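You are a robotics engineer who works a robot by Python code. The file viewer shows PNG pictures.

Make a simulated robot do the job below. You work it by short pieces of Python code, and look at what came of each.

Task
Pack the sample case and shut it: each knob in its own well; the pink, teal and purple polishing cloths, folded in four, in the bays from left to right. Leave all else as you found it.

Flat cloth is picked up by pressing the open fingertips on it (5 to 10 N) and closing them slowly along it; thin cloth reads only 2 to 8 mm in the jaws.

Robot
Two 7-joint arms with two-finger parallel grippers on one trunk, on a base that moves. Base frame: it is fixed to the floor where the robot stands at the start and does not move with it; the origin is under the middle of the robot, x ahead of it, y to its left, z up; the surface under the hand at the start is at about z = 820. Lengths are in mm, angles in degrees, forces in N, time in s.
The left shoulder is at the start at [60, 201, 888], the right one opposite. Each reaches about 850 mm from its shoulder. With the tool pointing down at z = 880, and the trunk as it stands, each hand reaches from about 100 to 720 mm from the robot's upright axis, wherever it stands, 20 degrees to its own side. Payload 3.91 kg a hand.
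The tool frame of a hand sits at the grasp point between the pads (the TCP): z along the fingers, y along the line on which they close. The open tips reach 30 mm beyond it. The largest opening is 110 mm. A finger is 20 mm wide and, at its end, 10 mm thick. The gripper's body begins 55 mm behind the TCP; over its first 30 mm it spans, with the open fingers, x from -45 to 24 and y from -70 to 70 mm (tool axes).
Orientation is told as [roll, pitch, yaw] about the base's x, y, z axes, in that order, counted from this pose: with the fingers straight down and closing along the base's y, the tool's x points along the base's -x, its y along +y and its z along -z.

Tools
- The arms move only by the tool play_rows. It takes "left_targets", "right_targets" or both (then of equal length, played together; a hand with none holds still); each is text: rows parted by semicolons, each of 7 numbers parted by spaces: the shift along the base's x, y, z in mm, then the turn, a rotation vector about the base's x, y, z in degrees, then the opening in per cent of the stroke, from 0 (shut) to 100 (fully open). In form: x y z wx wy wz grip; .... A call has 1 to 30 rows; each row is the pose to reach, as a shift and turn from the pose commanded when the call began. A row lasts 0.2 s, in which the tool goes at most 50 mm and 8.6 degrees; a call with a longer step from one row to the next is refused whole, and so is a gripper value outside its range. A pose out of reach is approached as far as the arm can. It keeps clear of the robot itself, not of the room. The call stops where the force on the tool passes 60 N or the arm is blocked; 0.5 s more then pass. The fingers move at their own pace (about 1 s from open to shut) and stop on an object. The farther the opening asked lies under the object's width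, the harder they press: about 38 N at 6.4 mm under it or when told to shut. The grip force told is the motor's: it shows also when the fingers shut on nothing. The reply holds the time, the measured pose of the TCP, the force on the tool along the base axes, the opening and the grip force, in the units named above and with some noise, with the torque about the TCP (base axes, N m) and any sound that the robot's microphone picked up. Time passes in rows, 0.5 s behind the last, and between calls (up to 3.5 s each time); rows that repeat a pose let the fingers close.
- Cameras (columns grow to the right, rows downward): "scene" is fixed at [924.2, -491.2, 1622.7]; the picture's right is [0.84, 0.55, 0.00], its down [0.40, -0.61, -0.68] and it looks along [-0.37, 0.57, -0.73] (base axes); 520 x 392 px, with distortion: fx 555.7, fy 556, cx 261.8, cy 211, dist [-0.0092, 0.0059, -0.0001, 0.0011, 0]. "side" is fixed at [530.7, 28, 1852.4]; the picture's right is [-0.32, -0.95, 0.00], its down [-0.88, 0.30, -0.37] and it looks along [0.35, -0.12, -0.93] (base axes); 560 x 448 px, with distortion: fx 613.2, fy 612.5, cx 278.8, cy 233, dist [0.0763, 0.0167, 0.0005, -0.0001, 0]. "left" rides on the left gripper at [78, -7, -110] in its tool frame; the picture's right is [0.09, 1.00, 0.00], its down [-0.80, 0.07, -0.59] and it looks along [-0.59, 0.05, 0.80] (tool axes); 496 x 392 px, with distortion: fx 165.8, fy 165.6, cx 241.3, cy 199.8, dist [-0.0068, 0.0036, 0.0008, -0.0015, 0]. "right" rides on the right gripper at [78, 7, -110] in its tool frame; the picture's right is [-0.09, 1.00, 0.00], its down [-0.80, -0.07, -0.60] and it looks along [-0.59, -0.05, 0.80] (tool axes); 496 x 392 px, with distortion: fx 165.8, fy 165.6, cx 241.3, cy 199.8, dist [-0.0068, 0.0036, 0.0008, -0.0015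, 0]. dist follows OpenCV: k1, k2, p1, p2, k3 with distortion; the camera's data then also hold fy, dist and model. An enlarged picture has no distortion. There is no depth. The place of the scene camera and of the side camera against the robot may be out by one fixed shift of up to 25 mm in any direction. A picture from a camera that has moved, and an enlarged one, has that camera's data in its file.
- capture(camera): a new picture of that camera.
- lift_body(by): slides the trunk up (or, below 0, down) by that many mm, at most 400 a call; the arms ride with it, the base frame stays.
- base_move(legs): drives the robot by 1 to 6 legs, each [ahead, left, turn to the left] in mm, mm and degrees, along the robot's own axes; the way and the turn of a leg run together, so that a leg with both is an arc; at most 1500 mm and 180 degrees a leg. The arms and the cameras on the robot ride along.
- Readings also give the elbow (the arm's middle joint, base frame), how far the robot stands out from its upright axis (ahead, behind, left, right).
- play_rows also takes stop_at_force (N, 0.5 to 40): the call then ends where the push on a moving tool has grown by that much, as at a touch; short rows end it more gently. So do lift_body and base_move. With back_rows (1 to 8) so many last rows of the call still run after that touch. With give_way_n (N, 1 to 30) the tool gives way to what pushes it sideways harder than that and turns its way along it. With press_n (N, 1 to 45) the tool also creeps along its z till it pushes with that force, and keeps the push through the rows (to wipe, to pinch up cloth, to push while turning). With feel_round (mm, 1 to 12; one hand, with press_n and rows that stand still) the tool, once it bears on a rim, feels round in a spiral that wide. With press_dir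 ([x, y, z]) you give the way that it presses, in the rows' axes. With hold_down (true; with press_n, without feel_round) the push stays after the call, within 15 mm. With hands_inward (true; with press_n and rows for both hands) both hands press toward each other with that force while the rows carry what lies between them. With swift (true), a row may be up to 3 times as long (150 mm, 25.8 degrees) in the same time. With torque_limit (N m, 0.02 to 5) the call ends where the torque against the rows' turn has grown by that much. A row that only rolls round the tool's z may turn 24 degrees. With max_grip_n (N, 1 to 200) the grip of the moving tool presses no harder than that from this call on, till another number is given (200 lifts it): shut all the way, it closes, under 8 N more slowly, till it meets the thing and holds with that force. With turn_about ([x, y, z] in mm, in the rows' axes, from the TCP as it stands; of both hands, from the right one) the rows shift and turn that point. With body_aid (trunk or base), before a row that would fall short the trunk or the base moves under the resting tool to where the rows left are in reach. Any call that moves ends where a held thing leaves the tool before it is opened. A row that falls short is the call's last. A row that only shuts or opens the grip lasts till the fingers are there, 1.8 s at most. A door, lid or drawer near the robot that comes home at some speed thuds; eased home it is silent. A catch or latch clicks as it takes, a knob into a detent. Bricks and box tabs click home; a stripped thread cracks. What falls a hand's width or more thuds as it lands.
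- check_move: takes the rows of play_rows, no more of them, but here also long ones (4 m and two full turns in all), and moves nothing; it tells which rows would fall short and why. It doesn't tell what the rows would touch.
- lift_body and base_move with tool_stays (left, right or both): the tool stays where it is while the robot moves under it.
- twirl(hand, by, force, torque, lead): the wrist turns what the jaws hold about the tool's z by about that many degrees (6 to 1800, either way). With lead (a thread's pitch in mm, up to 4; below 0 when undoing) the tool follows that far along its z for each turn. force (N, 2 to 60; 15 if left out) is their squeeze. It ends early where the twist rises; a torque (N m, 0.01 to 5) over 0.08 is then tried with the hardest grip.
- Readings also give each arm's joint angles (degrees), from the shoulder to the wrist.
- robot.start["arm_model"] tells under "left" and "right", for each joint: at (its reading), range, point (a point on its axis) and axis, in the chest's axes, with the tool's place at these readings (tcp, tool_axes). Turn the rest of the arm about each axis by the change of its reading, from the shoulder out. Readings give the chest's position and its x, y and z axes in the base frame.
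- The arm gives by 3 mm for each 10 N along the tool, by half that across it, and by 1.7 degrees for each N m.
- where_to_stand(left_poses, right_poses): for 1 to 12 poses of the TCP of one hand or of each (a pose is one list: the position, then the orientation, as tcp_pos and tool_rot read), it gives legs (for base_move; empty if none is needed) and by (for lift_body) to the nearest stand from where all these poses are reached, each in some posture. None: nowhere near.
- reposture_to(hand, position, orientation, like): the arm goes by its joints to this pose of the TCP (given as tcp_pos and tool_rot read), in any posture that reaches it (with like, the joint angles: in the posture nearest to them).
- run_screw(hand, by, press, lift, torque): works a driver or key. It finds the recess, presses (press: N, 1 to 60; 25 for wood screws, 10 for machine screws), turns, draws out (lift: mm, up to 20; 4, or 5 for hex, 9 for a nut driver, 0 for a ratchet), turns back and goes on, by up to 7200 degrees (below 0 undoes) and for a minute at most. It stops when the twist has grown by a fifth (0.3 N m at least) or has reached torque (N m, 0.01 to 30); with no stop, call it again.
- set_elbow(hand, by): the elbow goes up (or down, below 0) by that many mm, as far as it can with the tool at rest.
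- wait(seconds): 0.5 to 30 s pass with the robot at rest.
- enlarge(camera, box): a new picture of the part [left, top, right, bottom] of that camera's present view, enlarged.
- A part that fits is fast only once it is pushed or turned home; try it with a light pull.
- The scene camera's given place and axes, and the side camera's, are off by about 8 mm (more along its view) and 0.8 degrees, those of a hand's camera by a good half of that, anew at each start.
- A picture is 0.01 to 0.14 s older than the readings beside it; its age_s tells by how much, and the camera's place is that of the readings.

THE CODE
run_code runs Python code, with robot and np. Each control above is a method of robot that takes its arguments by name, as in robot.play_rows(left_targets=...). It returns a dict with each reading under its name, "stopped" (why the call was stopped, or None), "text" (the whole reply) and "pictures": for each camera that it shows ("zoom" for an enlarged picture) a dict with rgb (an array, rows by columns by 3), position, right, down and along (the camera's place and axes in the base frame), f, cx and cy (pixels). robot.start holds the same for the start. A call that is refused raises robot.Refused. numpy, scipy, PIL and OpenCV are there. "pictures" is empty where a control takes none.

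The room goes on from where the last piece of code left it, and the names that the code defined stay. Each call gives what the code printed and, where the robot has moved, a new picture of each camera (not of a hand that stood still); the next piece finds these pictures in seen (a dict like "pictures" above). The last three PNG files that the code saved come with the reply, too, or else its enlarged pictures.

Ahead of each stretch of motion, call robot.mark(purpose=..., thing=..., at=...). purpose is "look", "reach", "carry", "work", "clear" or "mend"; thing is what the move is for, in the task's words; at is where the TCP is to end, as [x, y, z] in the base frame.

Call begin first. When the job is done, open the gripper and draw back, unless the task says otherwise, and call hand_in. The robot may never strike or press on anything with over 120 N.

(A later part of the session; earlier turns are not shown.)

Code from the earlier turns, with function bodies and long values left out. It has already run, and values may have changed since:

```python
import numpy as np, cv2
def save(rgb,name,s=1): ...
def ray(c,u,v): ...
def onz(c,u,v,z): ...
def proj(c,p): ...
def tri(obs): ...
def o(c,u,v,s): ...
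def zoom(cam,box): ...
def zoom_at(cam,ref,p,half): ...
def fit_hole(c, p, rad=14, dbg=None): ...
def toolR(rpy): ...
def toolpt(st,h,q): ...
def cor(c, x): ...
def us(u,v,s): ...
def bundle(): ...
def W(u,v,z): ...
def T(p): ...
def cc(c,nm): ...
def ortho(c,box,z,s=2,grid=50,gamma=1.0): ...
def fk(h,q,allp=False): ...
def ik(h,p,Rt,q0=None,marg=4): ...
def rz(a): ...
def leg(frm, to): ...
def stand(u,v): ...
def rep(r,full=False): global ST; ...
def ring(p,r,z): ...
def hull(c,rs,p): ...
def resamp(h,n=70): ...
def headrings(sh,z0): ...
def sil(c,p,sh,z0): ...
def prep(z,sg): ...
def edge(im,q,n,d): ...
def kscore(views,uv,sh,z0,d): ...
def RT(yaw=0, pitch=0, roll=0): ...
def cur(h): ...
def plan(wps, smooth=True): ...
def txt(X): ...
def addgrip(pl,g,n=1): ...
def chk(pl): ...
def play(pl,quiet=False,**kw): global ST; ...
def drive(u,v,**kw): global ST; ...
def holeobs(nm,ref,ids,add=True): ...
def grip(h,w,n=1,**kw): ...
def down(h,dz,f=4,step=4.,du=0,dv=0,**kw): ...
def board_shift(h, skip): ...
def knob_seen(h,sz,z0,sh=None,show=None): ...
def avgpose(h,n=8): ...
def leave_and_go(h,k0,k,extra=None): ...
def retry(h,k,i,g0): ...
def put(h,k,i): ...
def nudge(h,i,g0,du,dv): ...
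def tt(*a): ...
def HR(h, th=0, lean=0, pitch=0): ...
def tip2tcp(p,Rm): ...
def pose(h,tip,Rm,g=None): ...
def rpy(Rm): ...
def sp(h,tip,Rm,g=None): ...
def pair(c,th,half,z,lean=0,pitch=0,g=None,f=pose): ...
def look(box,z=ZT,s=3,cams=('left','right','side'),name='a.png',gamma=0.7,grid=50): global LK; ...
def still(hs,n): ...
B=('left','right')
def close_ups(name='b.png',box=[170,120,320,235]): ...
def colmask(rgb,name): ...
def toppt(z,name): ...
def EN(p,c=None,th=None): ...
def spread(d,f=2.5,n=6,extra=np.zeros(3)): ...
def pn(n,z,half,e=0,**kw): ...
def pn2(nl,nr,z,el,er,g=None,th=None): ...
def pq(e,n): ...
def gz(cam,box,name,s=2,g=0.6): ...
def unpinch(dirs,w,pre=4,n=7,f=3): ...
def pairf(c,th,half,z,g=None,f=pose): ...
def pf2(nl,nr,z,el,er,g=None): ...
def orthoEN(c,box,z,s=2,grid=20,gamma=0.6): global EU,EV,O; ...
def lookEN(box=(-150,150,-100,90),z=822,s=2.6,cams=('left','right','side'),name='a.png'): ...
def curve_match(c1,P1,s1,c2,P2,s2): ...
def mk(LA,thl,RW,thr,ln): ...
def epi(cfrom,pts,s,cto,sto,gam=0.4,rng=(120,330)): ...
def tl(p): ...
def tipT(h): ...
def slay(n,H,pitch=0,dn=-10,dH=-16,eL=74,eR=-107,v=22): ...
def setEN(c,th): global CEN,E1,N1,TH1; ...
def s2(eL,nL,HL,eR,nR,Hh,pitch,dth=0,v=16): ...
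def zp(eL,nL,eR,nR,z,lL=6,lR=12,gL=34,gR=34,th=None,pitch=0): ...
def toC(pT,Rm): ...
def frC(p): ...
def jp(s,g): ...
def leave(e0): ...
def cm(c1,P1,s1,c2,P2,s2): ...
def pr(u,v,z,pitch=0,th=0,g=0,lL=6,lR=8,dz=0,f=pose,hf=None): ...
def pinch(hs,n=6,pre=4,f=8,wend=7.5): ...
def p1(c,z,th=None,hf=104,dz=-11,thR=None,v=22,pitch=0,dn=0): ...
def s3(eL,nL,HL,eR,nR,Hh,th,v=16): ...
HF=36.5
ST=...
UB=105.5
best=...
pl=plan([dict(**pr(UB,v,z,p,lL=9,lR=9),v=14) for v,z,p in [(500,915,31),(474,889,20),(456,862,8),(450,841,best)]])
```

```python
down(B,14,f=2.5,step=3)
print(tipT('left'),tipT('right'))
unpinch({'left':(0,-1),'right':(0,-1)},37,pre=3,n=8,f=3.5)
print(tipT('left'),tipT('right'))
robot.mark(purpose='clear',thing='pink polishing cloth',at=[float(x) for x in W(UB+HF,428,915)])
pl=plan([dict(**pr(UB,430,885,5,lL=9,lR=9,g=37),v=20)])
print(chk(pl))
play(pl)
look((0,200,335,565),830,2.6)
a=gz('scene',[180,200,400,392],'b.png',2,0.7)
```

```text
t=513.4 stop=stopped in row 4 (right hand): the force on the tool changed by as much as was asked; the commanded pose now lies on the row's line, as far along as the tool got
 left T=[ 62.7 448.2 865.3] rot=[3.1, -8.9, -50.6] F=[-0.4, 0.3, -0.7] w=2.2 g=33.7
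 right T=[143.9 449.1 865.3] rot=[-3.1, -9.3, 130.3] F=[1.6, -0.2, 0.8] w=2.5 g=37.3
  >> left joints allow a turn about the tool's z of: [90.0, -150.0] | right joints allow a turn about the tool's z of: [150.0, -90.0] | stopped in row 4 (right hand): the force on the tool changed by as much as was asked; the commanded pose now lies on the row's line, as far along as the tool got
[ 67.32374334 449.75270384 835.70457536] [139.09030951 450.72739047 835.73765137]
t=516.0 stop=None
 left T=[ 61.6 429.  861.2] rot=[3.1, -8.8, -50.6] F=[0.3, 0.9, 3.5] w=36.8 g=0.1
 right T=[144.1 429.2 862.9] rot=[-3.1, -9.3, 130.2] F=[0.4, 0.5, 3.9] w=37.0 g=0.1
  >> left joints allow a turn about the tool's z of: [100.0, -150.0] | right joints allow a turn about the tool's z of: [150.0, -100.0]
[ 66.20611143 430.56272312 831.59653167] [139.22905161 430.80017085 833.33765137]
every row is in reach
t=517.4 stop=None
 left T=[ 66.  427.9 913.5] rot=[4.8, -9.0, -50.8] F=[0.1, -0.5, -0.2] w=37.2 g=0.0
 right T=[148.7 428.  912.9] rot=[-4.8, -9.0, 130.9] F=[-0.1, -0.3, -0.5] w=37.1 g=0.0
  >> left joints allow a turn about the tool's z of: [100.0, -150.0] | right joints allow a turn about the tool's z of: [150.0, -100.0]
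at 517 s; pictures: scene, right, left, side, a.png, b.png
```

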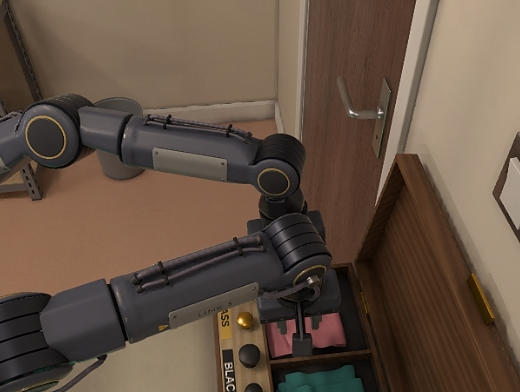

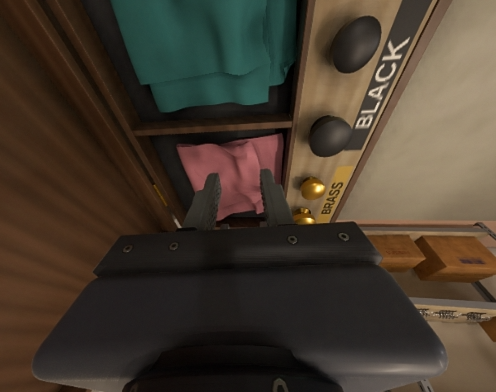

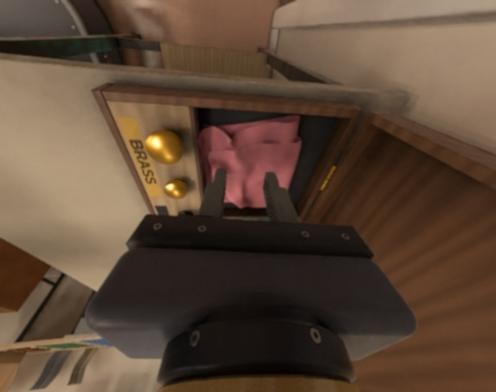

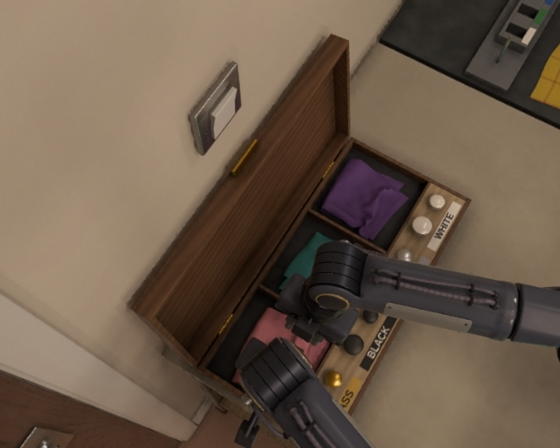

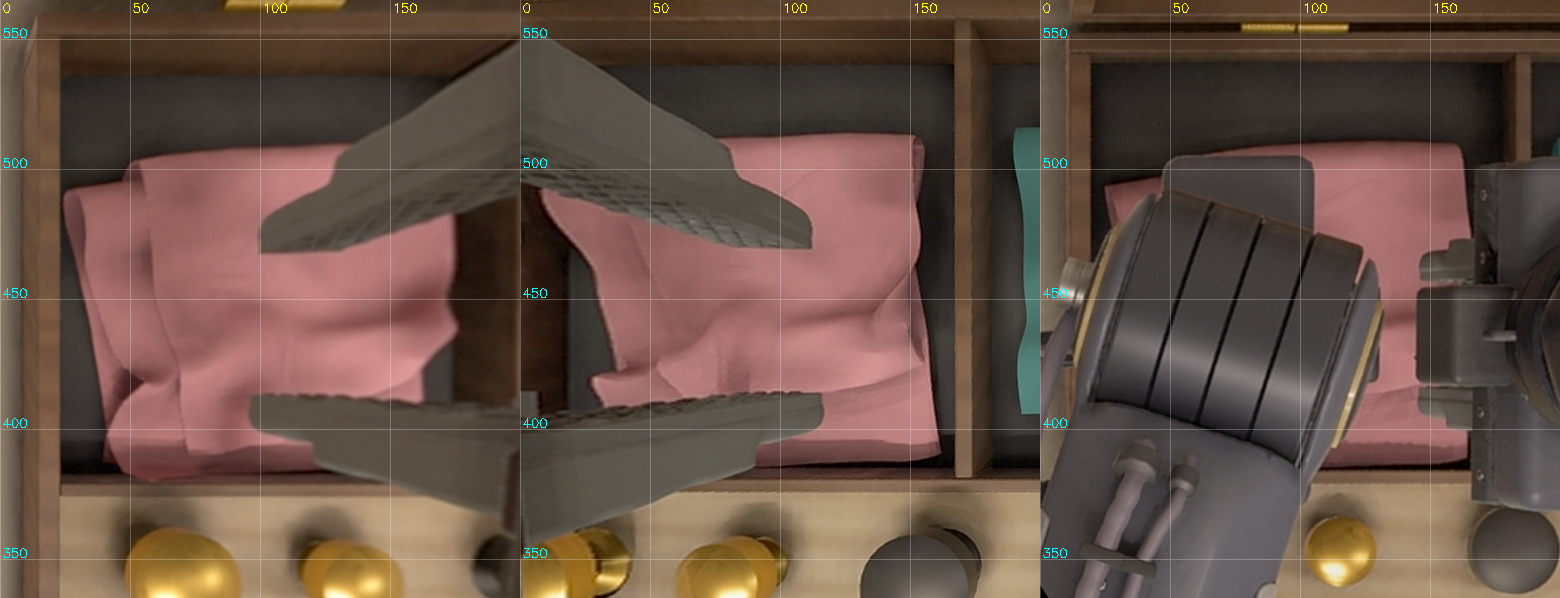

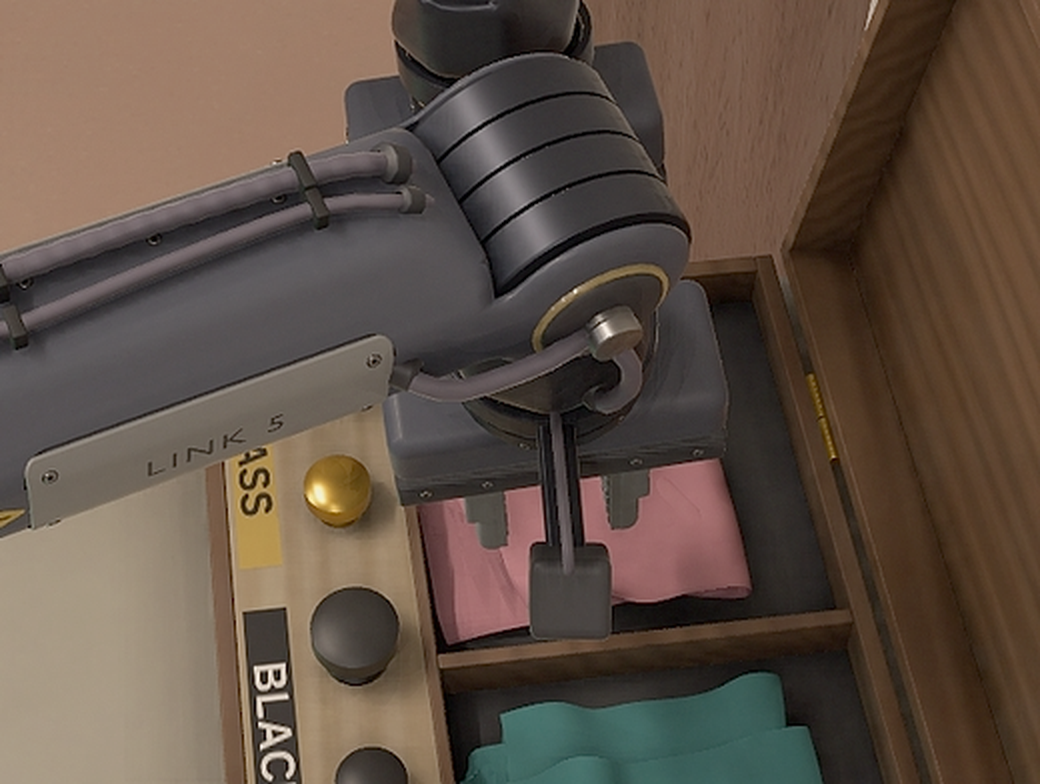

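```python
zl=gz('left',[180,95,320,215],'a.png',2,0.7)
zr=gz('right',[165,115,305,235],'b.png',2,0.7)
zs=gz('scene',[255,295,355,370],'c.png',2,0.7)
print(zl['rgb'].shape,zr['rgb'].shape,zs['rgb'].shape)
```

```text
(388, 496, 3) (388, 496, 3) (392, 520, 3)
at 517 s; pictures: a.png, b.png, c.png
```

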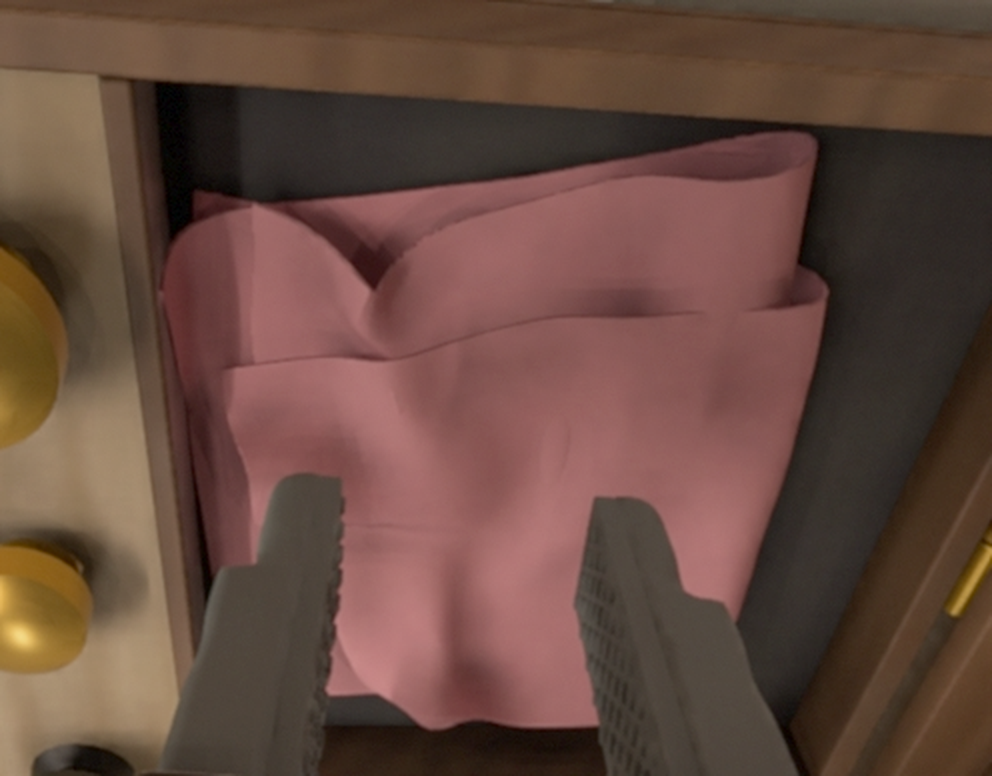

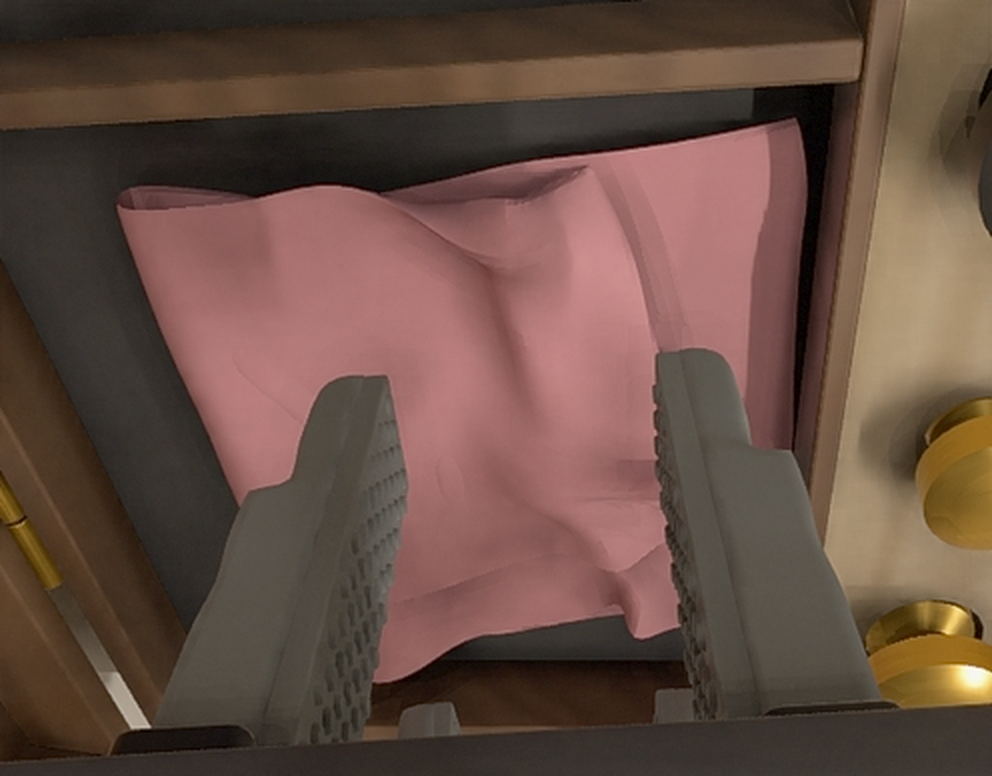

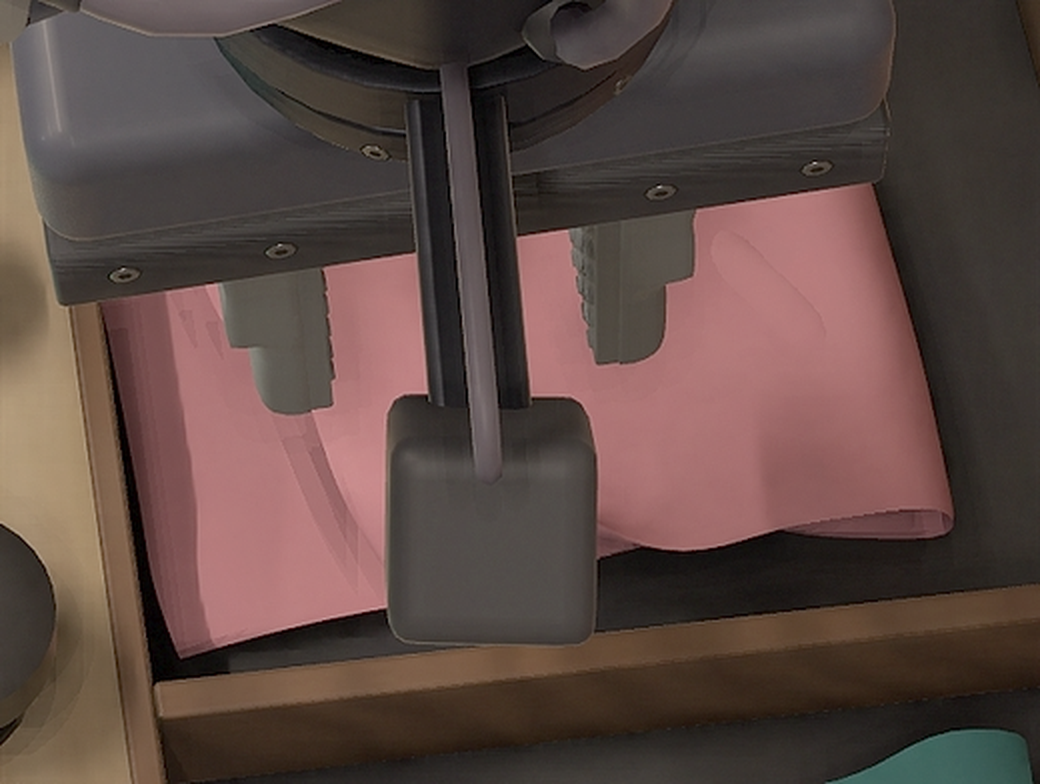

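```python
ZL=cc(zl,'left'); ZR=cc(zr,'right'); ZS=cc(zs,'scene')
print('right top corner',tt(o(ZL,435,728,2),o(ZR,590,168,2)))
print('left ridge top',tt(o(ZL,372,295,2),o(ZR,640,636,2)))
print('back left fold',tt(o(ZL,815,150,2),o(ZR,385,682,2)))
for nm,c,pts in (('L',ZL,[(197,192),(163,292),(228,372),(810,135),(826,290),(255,205),(385,358)]),('R',ZR,[(796,120),(120,205),(495,270),(530,410),(620,280),(655,345),(330,186)])):
    for p in pts: print(nm,p,[T(onz(*o(c,*p,2),z)).round().tolist() for z in (828,836)])
print(ST['text'])
```

```text
right top corner (array([160.1, 430.7, 842.9]), [6.4, 6.4])
left ridge top (array([ 48.3, 417.7, 846.7]), [0.3, 0.3])
back left fold (array([ 23. , 485.5, 841.8]), [1.2, 1.2])
L (197, 192) [[41.0, 388.0, 828.0], [37.0, 389.0, 836.0]]
L (163, 292) [[59.0, 381.0, 828.0], [55.0, 382.0, 836.0]]
L (228, 372) [[74.0, 391.0, 828.0], [70.0, 392.0, 836.0]]
L (810, 135) [[25.0, 491.0, 828.0], [23.0, 488.0, 836.0]]
L (826, 290) [[52.0, 504.0, 828.0], [49.0, 500.0, 836.0]]
L (255, 205) [[42.0, 398.0, 828.0], [39.0, 398.0, 836.0]]
L (385, 358) [[70.0, 421.0, 828.0], [66.0, 421.0, 836.0]]
R (796, 120) [[160.0, 390.0, 828.0], [164.0, 391.0, 836.0]]
R (120, 205) [[151.0, 513.0, 828.0], [155.0, 509.0, 836.0]]
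R (495, 270) [[134.0, 444.0, 828.0], [139.0, 443.0, 836.0]]
R (530, 410) [[100.0, 441.0, 828.0], [107.0, 439.0, 836.0]]
R (620, 280) [[131.0, 421.0, 828.0], [136.0, 420.0, 836.0]]
R (655, 345) [[116.0, 414.0, 828.0], [122.0, 414.0, 836.0]]
R (330, 186) [[153.0, 472.0, 828.0], [156.0, 470.0, 836.0]]
t: 517.4
left_tcp_pos: [657.5, -19.0, 913.5]
left_tool_rot: [4.8, -9.0, -50.8]
left_wrist_force: [0.1, -0.5, -0.2]
left_ft_torque: [0.0, 0.03, 0.0]
left_gripper_width: 37.2
left_grip_force: 0.0
left_joint angles: [-12.9, 70.1, 7.8, 28.4, -19.4, 80.5, -72.8]
left_elbow: [333.7, -121.1, 1132.2]
right_tcp_pos: [710.6, -82.3, 912.9]
right_tool_rot: [-4.8, -9.0, 130.9]
right_wrist_force: [-0.1, -0.3, -0.5]
right_ft_torque: [0.03, 0.02, -0.02]
right_gripper_width: 37.1
right_grip_force: 0.0
right_joint angles: [-13.9, 70.5, 5.3, 28.2, -17.1, 80.2, -73.1]
right_elbow: [553.2, -384.7, 1128.5]
left joints allow a turn about the tool's z of: [100.0, -150.0]
right joints allow a turn about the tool's z of: [150.0, -100.0]
trunk travel left (down, up): [-441.0, 149.0]
robot x, y, heading: [157.3, -492.0, 39.9]
stands out: [737.0, 287.0, 287.0, 288.0]
chest position: [164.4, -490.3, 999.4]
chest axes: [[0.7663, 0.6425, -0.0032], [-0.6425, 0.7663, 0.0], [0.0025, 0.0021, 1.0]]
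at 517 s; pictures: none, as the robot has not moved
```

```python
def two(vl,gl,vr,gr,z,pl_=0,pr_=0,ul=55,ur=136):
    return dict(left=pose('left',(ul,vl,z),HR('left',0,7,pl_),gl),right=pose('right',(ur,vr,z),HR('right',0,7,pr_),gr))
for tr in (12,8,4,0):
  for p in (0,-1):
    t=chk(plan([dict(**two(419,30,445,22,850,p,p),v=15),dict(**two(419,30,445,22,828,p,p),v=15),dict(**two(419+tr,30,445+tr,22,828,p,p),v=5),dict(**two(431+tr,54,435+tr,42,828,p,p),v=5)]))
    print(tr,p,t[:260])
```

```text
12 0 right hand would fall short: row 4, 5, 6, 7, 8, 9, 10, 11 (row 4: joint 4 at its end (1 is at the shoulder); short by 15.0 mm and 1.0 degrees; no clear posture reaches the last pose from here; it does with the base 100.0 mm ahead and 0.0 to the left; it does w
12 -1 left hand would fall short: row 10, 11 (row 10: joint 4 at its end (1 is at the shoulder); short by 5.0 mm and 0.0 degrees; no clear posture reaches the last pose from here; it does with the base 100.0 mm ahead and 0.0 to the left; it does with the tool turned
8 0 right hand would fall short: row 4, 5, 6, 7, 8, 9, 10, 11 (row 4: joint 4 at its end (1 is at the shoulder); short by 13.0 mm and 1.0 degrees; no clear posture reaches the last pose from here; it does with the base 100.0 mm ahead and 0.0 to the left; it does w
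8 -1 right hand would fall short: row 3, 4, 5, 6, 7, 8, 9, 10, 11 (row 3: joint 4 at its end (1 is at the shoulder); short by 4.0 mm and 1.0 degrees; no clear posture reaches the last pose from here; it does with the base 100.0 mm ahead and 0.0 to the left; it does
4 0 right hand would fall short: row 4, 5, 6, 7, 8, 9, 10 (row 4: joint 4 at its end (1 is at the shoulder); short by 13.0 mm and 1.0 degrees; the last pose is in reach with the trunk moved by 50.0 mm; with body_aid the robot looks for a place from which the rows 
4 -1 right hand would fall short: row 3, 4, 5, 6, 7, 8, 9, 10 (row 3: joint 4 at its end (1 is at the shoulder); short by 5.0 mm and 1.0 degrees; no clear posture reaches the last pose from here; it does with the base 100.0 mm ahead and 0.0 to the left; it does wit
0 0 right hand would fall short: row 4, 5, 6, 7 (row 4: joint 4 at its end (1 is at the shoulder); short by 14.0 mm and 1.0 degrees; another posture of the arm reaches the last pose; with body_aid the robot looks for a place from which the rows are in reach)
0 -1 right hand would fall short: row 3, 4, 5, 6, 7, 8, 9 (row 3: joint 4 at its end (1 is at the shoulder); short by 5.0 mm and 1.0 degrees; the last pose is in reach with the trunk moved by 50.0 mm; with body_aid the robot looks for a place from which the rows ar
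at 517 s; pictures: scene, side
```

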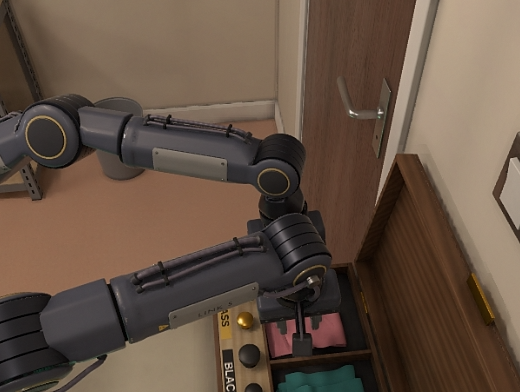

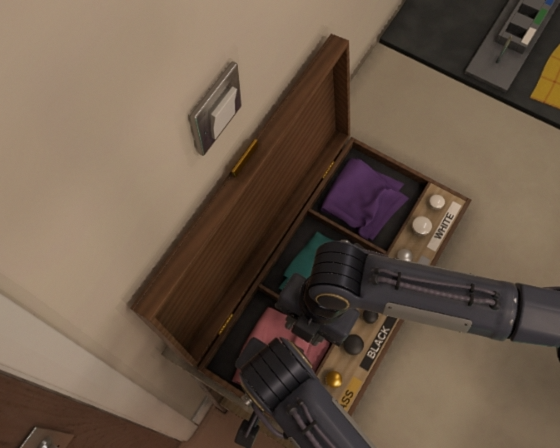

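```python
s1=gz('scene',[445,260,520,335],'a.png',2,0.7)
s2=gz('side',[210,125,285,190],'b.png',2,0.7)
s3=gz('side',[170,50,290,160],'c.png',2,0.7)
print(s1['rgb'].shape,s2['rgb'].shape,s3['rgb'].shape)
```

```text
(392, 520, 3) (445, 560, 3) (445, 560, 3)
at 517 s; pictures: a.png, b.png, c.png
```

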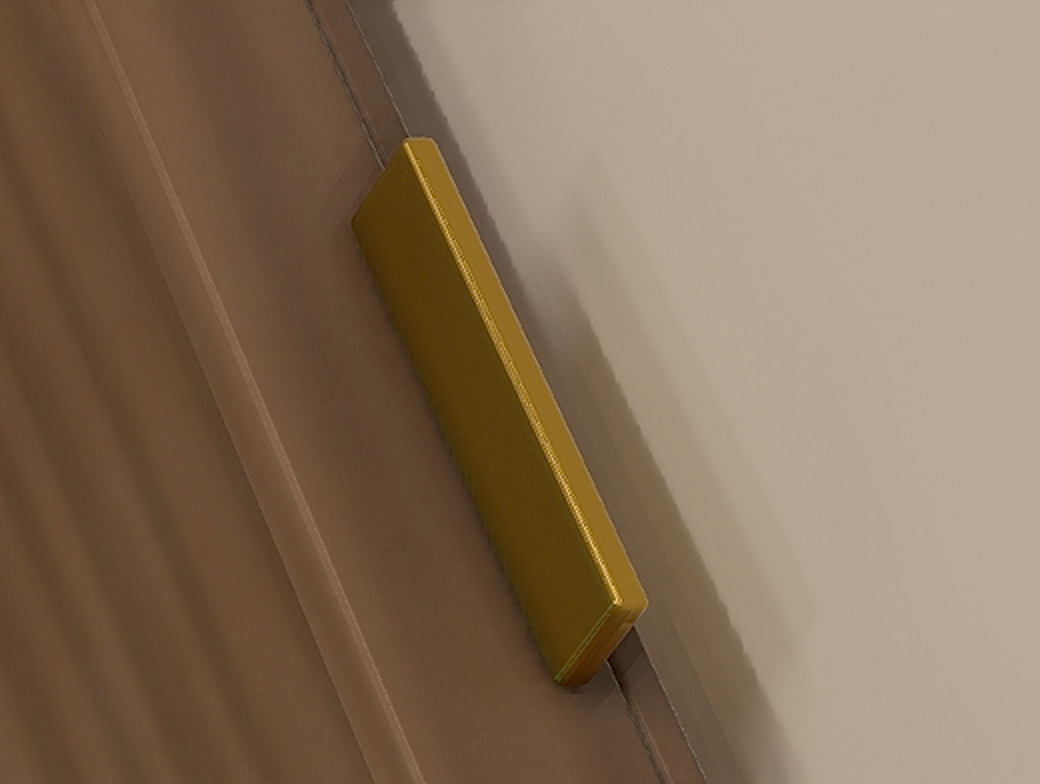

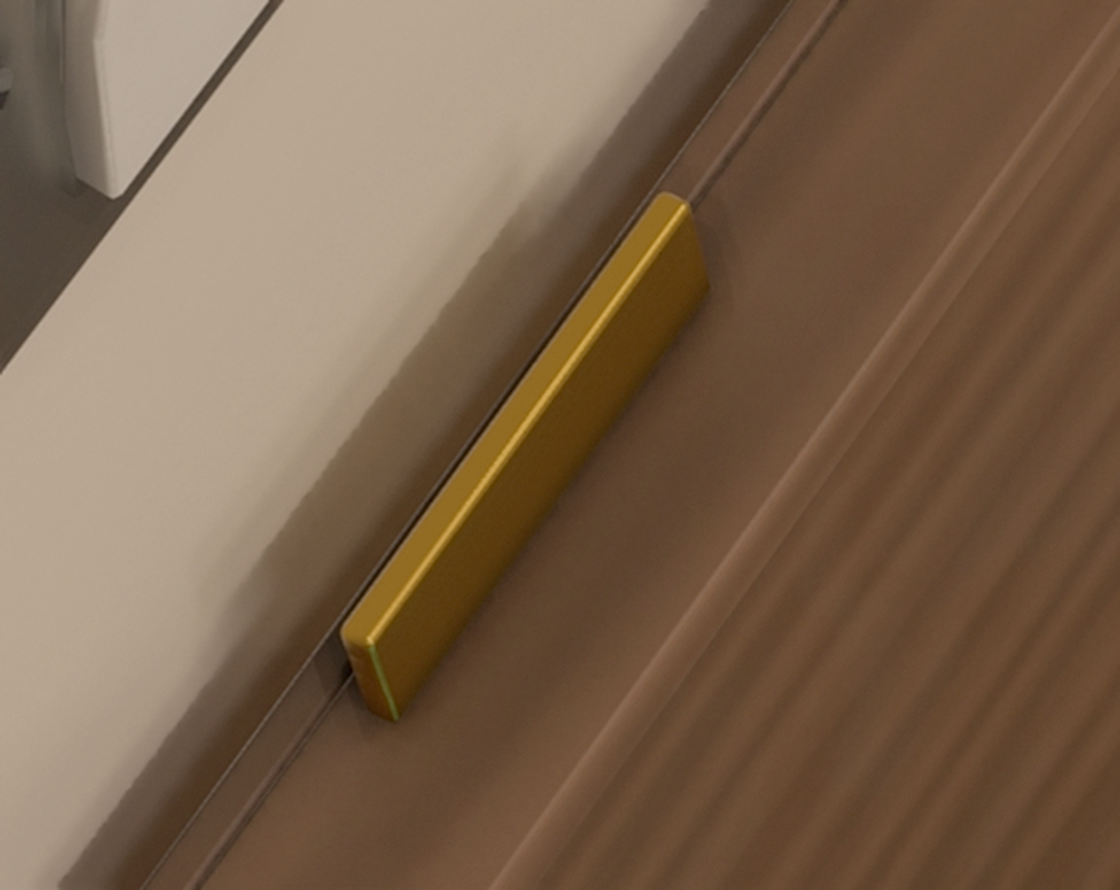

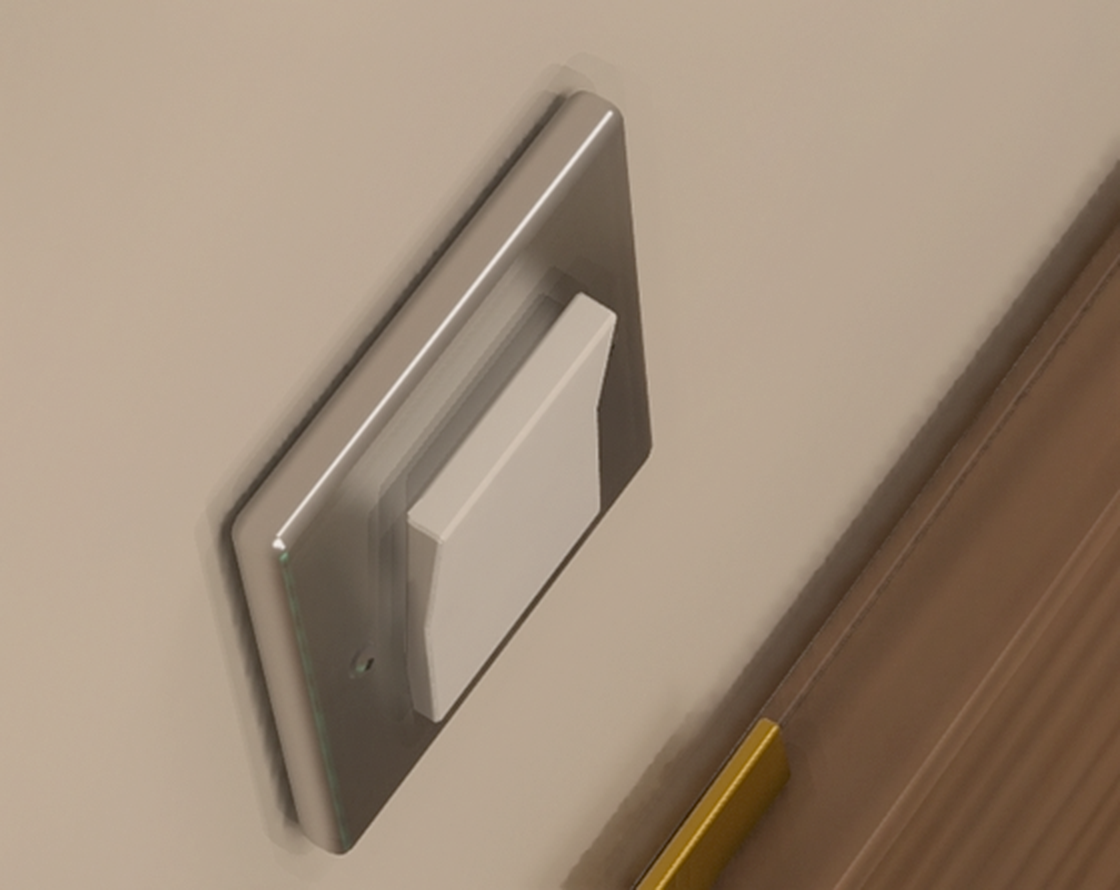

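```python
S1=cc(s1,'scene'); S2=cc(s2,'side'); S3=cc(s3,'side')
def onv(c,u,v,vv):
    o_,r=ray(c,u,v); a=T(o_); b=T(o_+r)-a; return a+b*(vv-a[1])/b[1]
def onu(c,u,v,uu):
    o_,r=ray(c,u,v); a=T(o_); b=T(o_+r)-a; return a+b*(uu-a[0])/b[0]
prs={'L top inner':((405,140),(373,646)),'L base inner':((351,222),(395,721)),'R top inner':((619,605),(689,205)),'R base inner':((556,683),(710,287)),'L top outer':((434,139),(341,632)),'R top outer':((648,603),(663,192))}
for k,(p,q) in prs.items(): print(k,tt(o(S1,*p,2),o(S2,*q,2)))
for p in [(570,92),(232,520),(300,835)]: print('switch',onv(*o(S3,*p,2),620).round())
for p in [(617,315),(440,545),(437,722)]: print('rocker',onv(*o(S3,*p,2),604).round())
print(T(S1['position']),T(S2['position']))
s4=gz('scene',[385,140,455,200],'a.png',2,0.7)
s5=gz('side',[120,280,190,345],'b.png',2,0.7)
s6=gz('side',[180,320,250,385],'c.png',2,0.7)
```

```text
L top inner (array([ 234. ,  606.3, 1113. ]), [0.9, 0.9])
L base inner (array([ 234.1,  604.6, 1097.9]), [0.6, 0.6])
R top inner (array([ 292.9,  606.9, 1112.6]), [0.9, 0.9])
R base inner (array([ 293. ,  604.8, 1097.8]), [0.8, 0.8])
L top outer (array([ 233.8,  609.9, 1112.4]), [0.8, 0.8])
R top outer (array([ 292.9,  610. , 1112.4]), [0.9, 0.9])
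switch [ 273.  620. 1297.]
switch [ 193.  620. 1297.]
switch [ 192.  620. 1215.]
rocker [ 258.  604. 1276.]
rocker [ 214.  604. 1276.]
rocker [ 207.  604. 1239.]
[ 579.96083162  328.23040351 1630.77721623] [ -62.04298451  351.00112549 1856.21310763]
at 517 s; pictures: a.png, b.png, c.png
```

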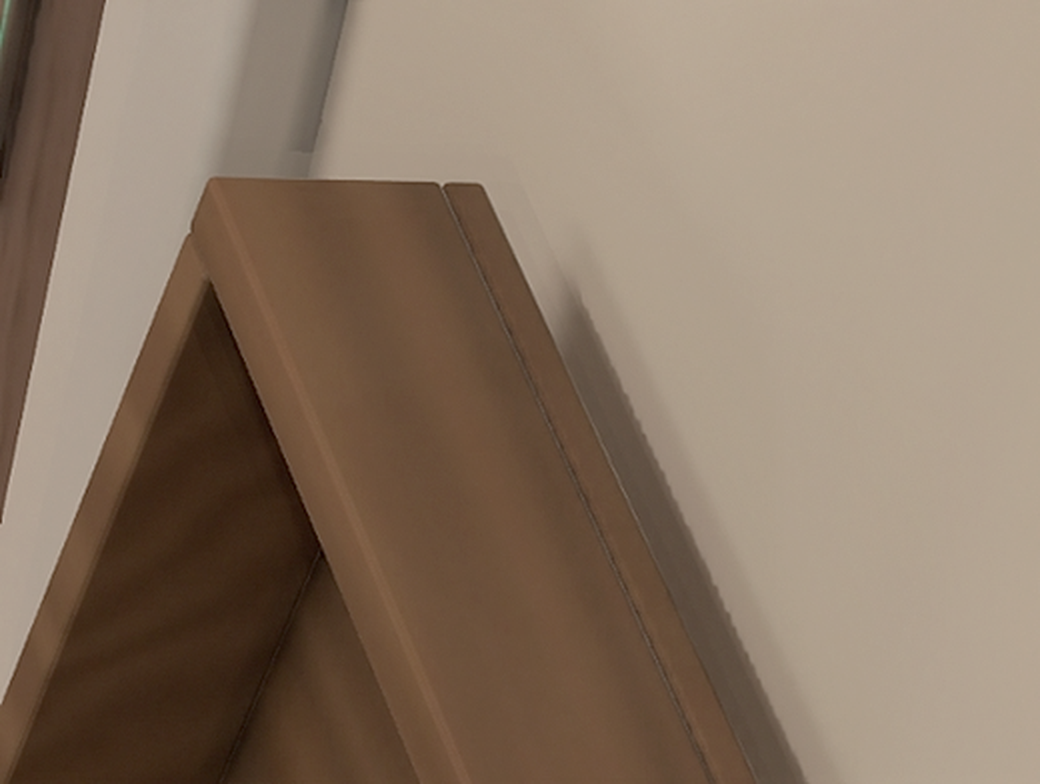

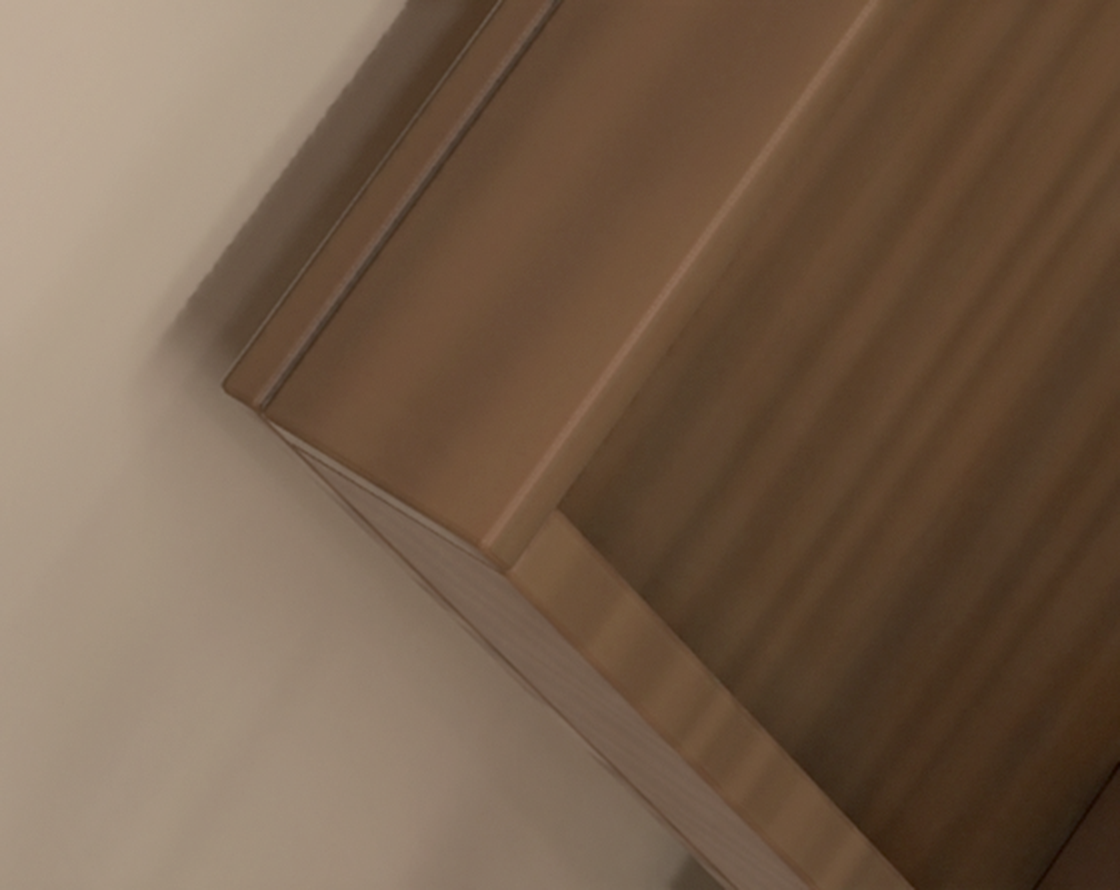

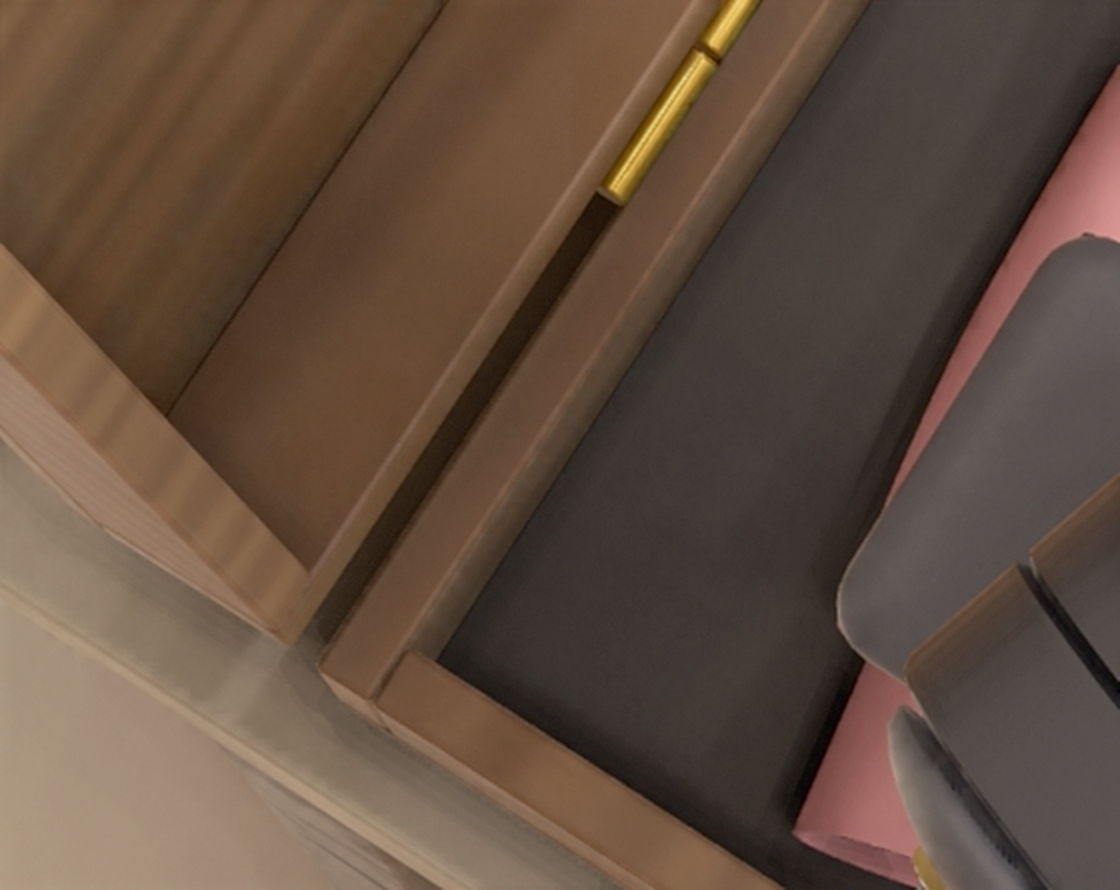

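```python
S4=cc(s4,'scene'); S5=cc(s5,'side'); S6=cc(s6,'side')
print('lid corner inner',tt(o(S4,211,178,2),o(S5,484,546,2)))
print('lid corner outer',tt(o(S4,483,184,2),o(S5,222,385,2)))
s7=gz('scene',[335,255,400,320],'a.png',2,0.7)
s8=gz('side',[195,300,260,365],'b.png',2,0.7)
```

```text
lid corner inner (array([  10. ,  584.7, 1099.3]), [0.0, 0.0])
lid corner outer (array([   9.9,  615.9, 1095. ]), [0.2, 0.2])
at 517 s; pictures: a.png, b.png
```

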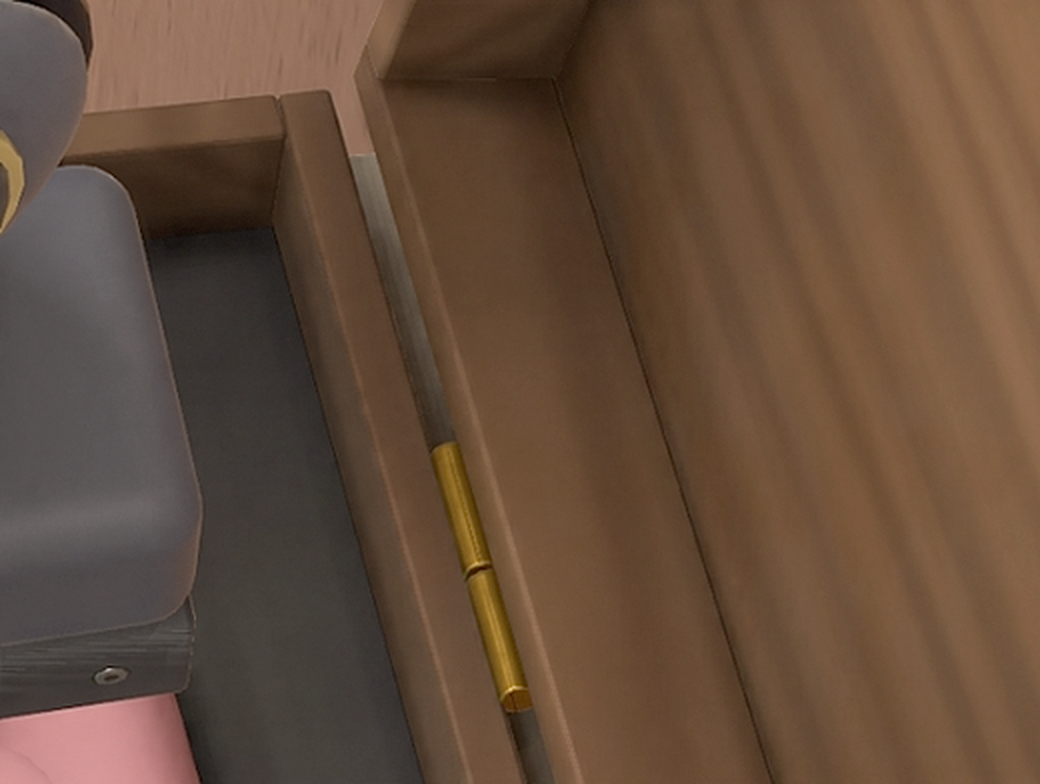

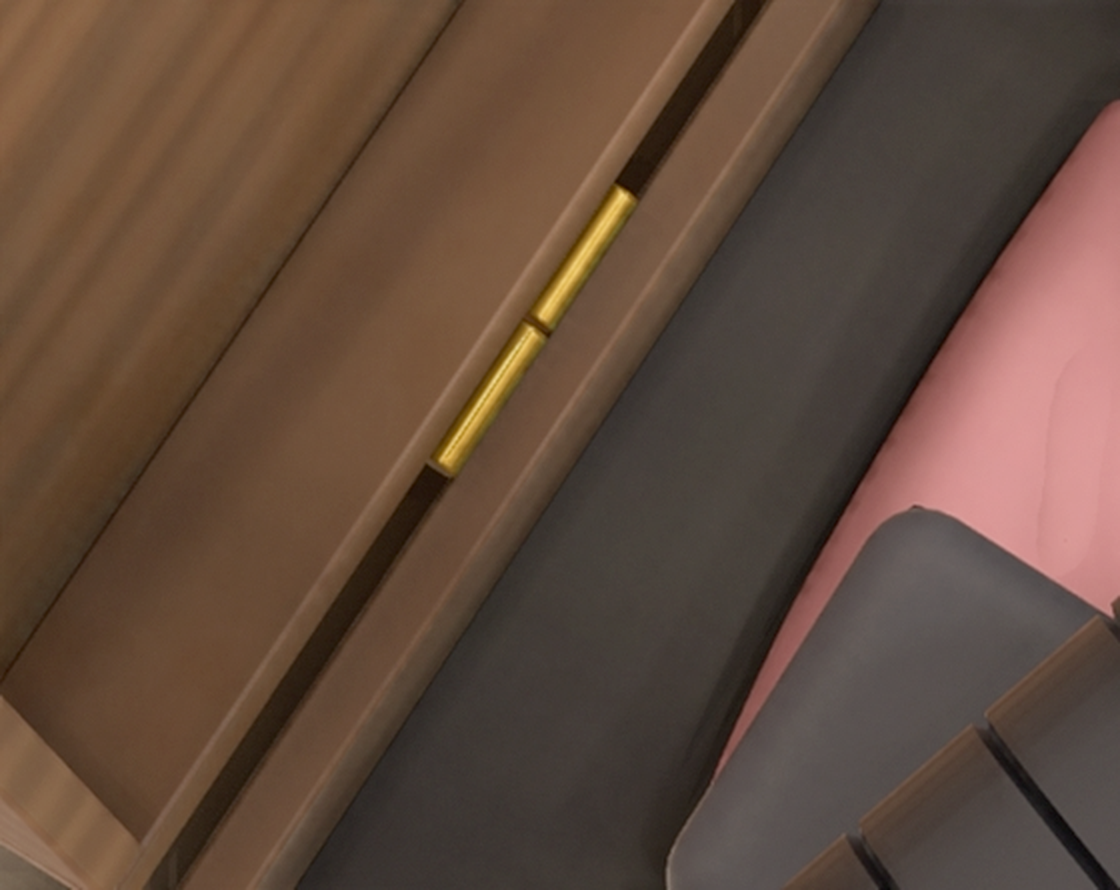

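```python
S7=cc(s7,'scene'); S8=cc(s8,'side')
print('hinge mid',tt(o(S7,480,574,2),o(S8,538,328,2)))
print('hinge right end',tt(o(S7,516,700,2),o(S8,627,193,2)))
print('back left rim corner',tt(o(S7,329,91,2),o(S6,319,666,2)))
print('lid bottom left inner',tt(o(S7,355,74,2),o(S6,291,646,2)))
s9=gz('side',[315,130,375,195],'a.png',2,0.7)
s10=gz('side',[420,165,485,225],'b.png',2,0.7)
```

```text
hinge mid (array([ 95.1, 550.7, 849.9]), [0.7, 0.7])
hinge right end (array([114.9, 551. , 849.3]), [0.7, 0.7])
back left rim corner (array([ 10. , 549.2, 847.8]), [0.5, 0.5])
lid bottom left inner (array([  9.9, 552.6, 851.3]), [0.5, 0.5])
at 517 s; pictures: a.png, b.png
```

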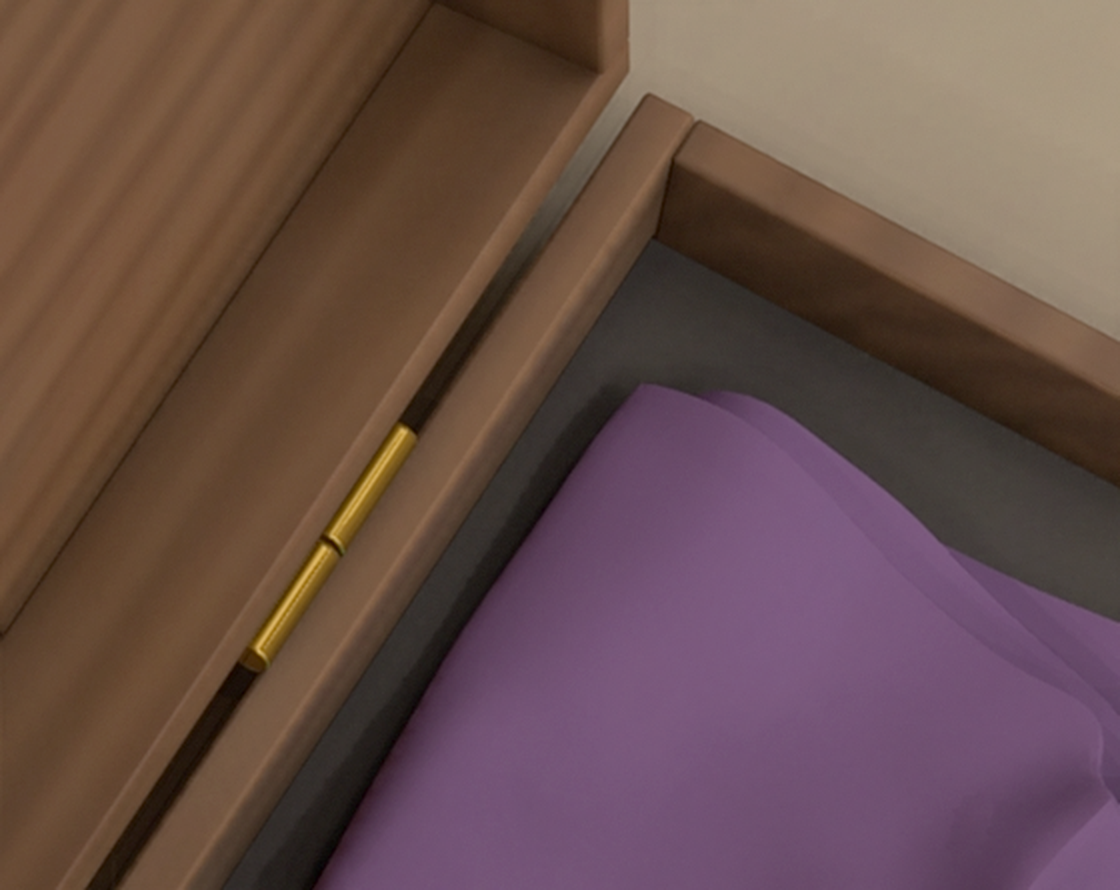

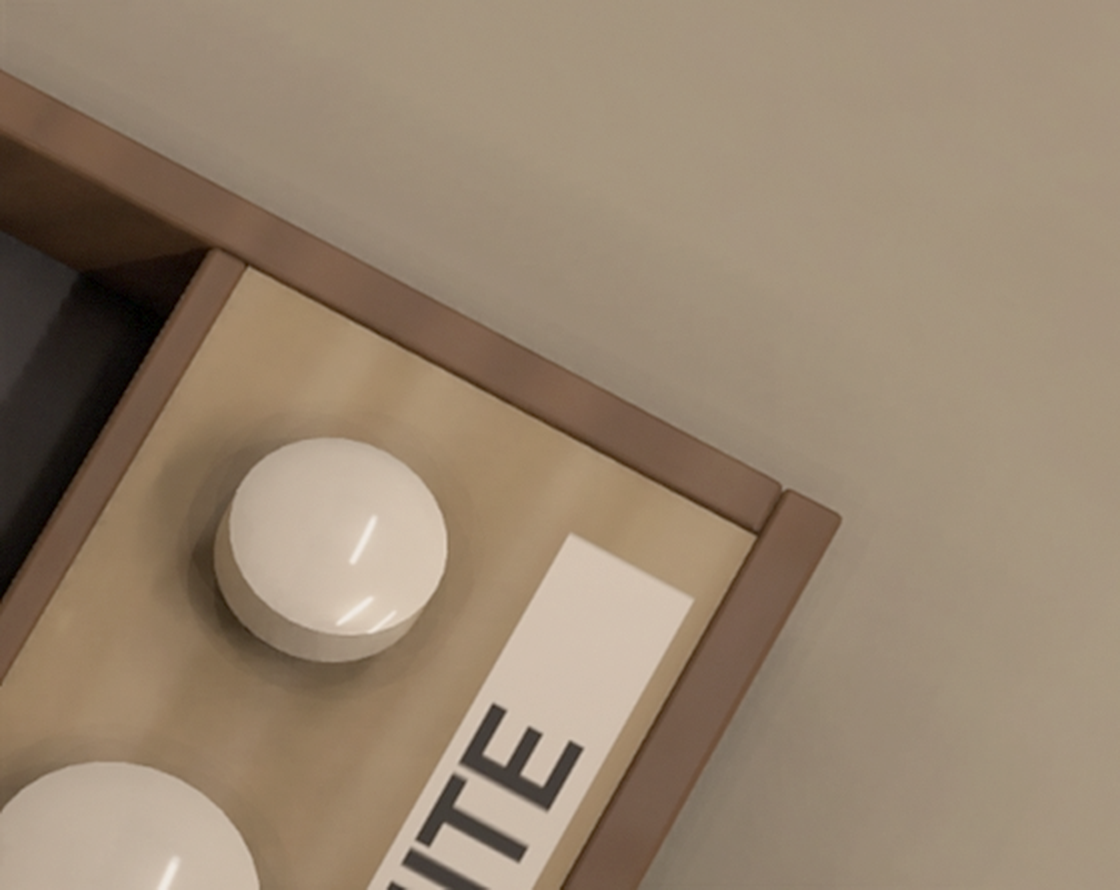

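```python
def two(sl,gl,sr,gr,z,thl=3,thr=-12,ll=8,lr=18):
    dl=np.array([-np.sin(np.radians(thl)),np.cos(np.radians(thl))]); dr=np.array([-np.sin(np.radians(thr)),np.cos(np.radians(thr))])
    return dict(left=pose('left',(*(np.array([60,420])+sl*dl),z),HR('left',thl,ll,0),gl),right=pose('right',(*(np.array([135,447])+sr*dr),z+2),HR('right',thr,lr,0),gr))
for lr,thr in ((15,-10),(18,-12),(20,-14)):
    k=dict(lr=lr,thr=thr)
    t=chk(plan([dict(**two(0,26,0,22,853,**k),v=15),dict(**two(0,26,0,22,828,**k),v=15),dict(**two(15,50,-11,44,828,**k),v=5),dict(**two(15,50,-11,44,870,**k),v=15)]))
    print(lr,thr,t[:400])
```

```text
15 -10 every row is in reach
18 -12 every row is in reach
20 -14 every row is in reach
at 517 s; pictures: scene, side
```

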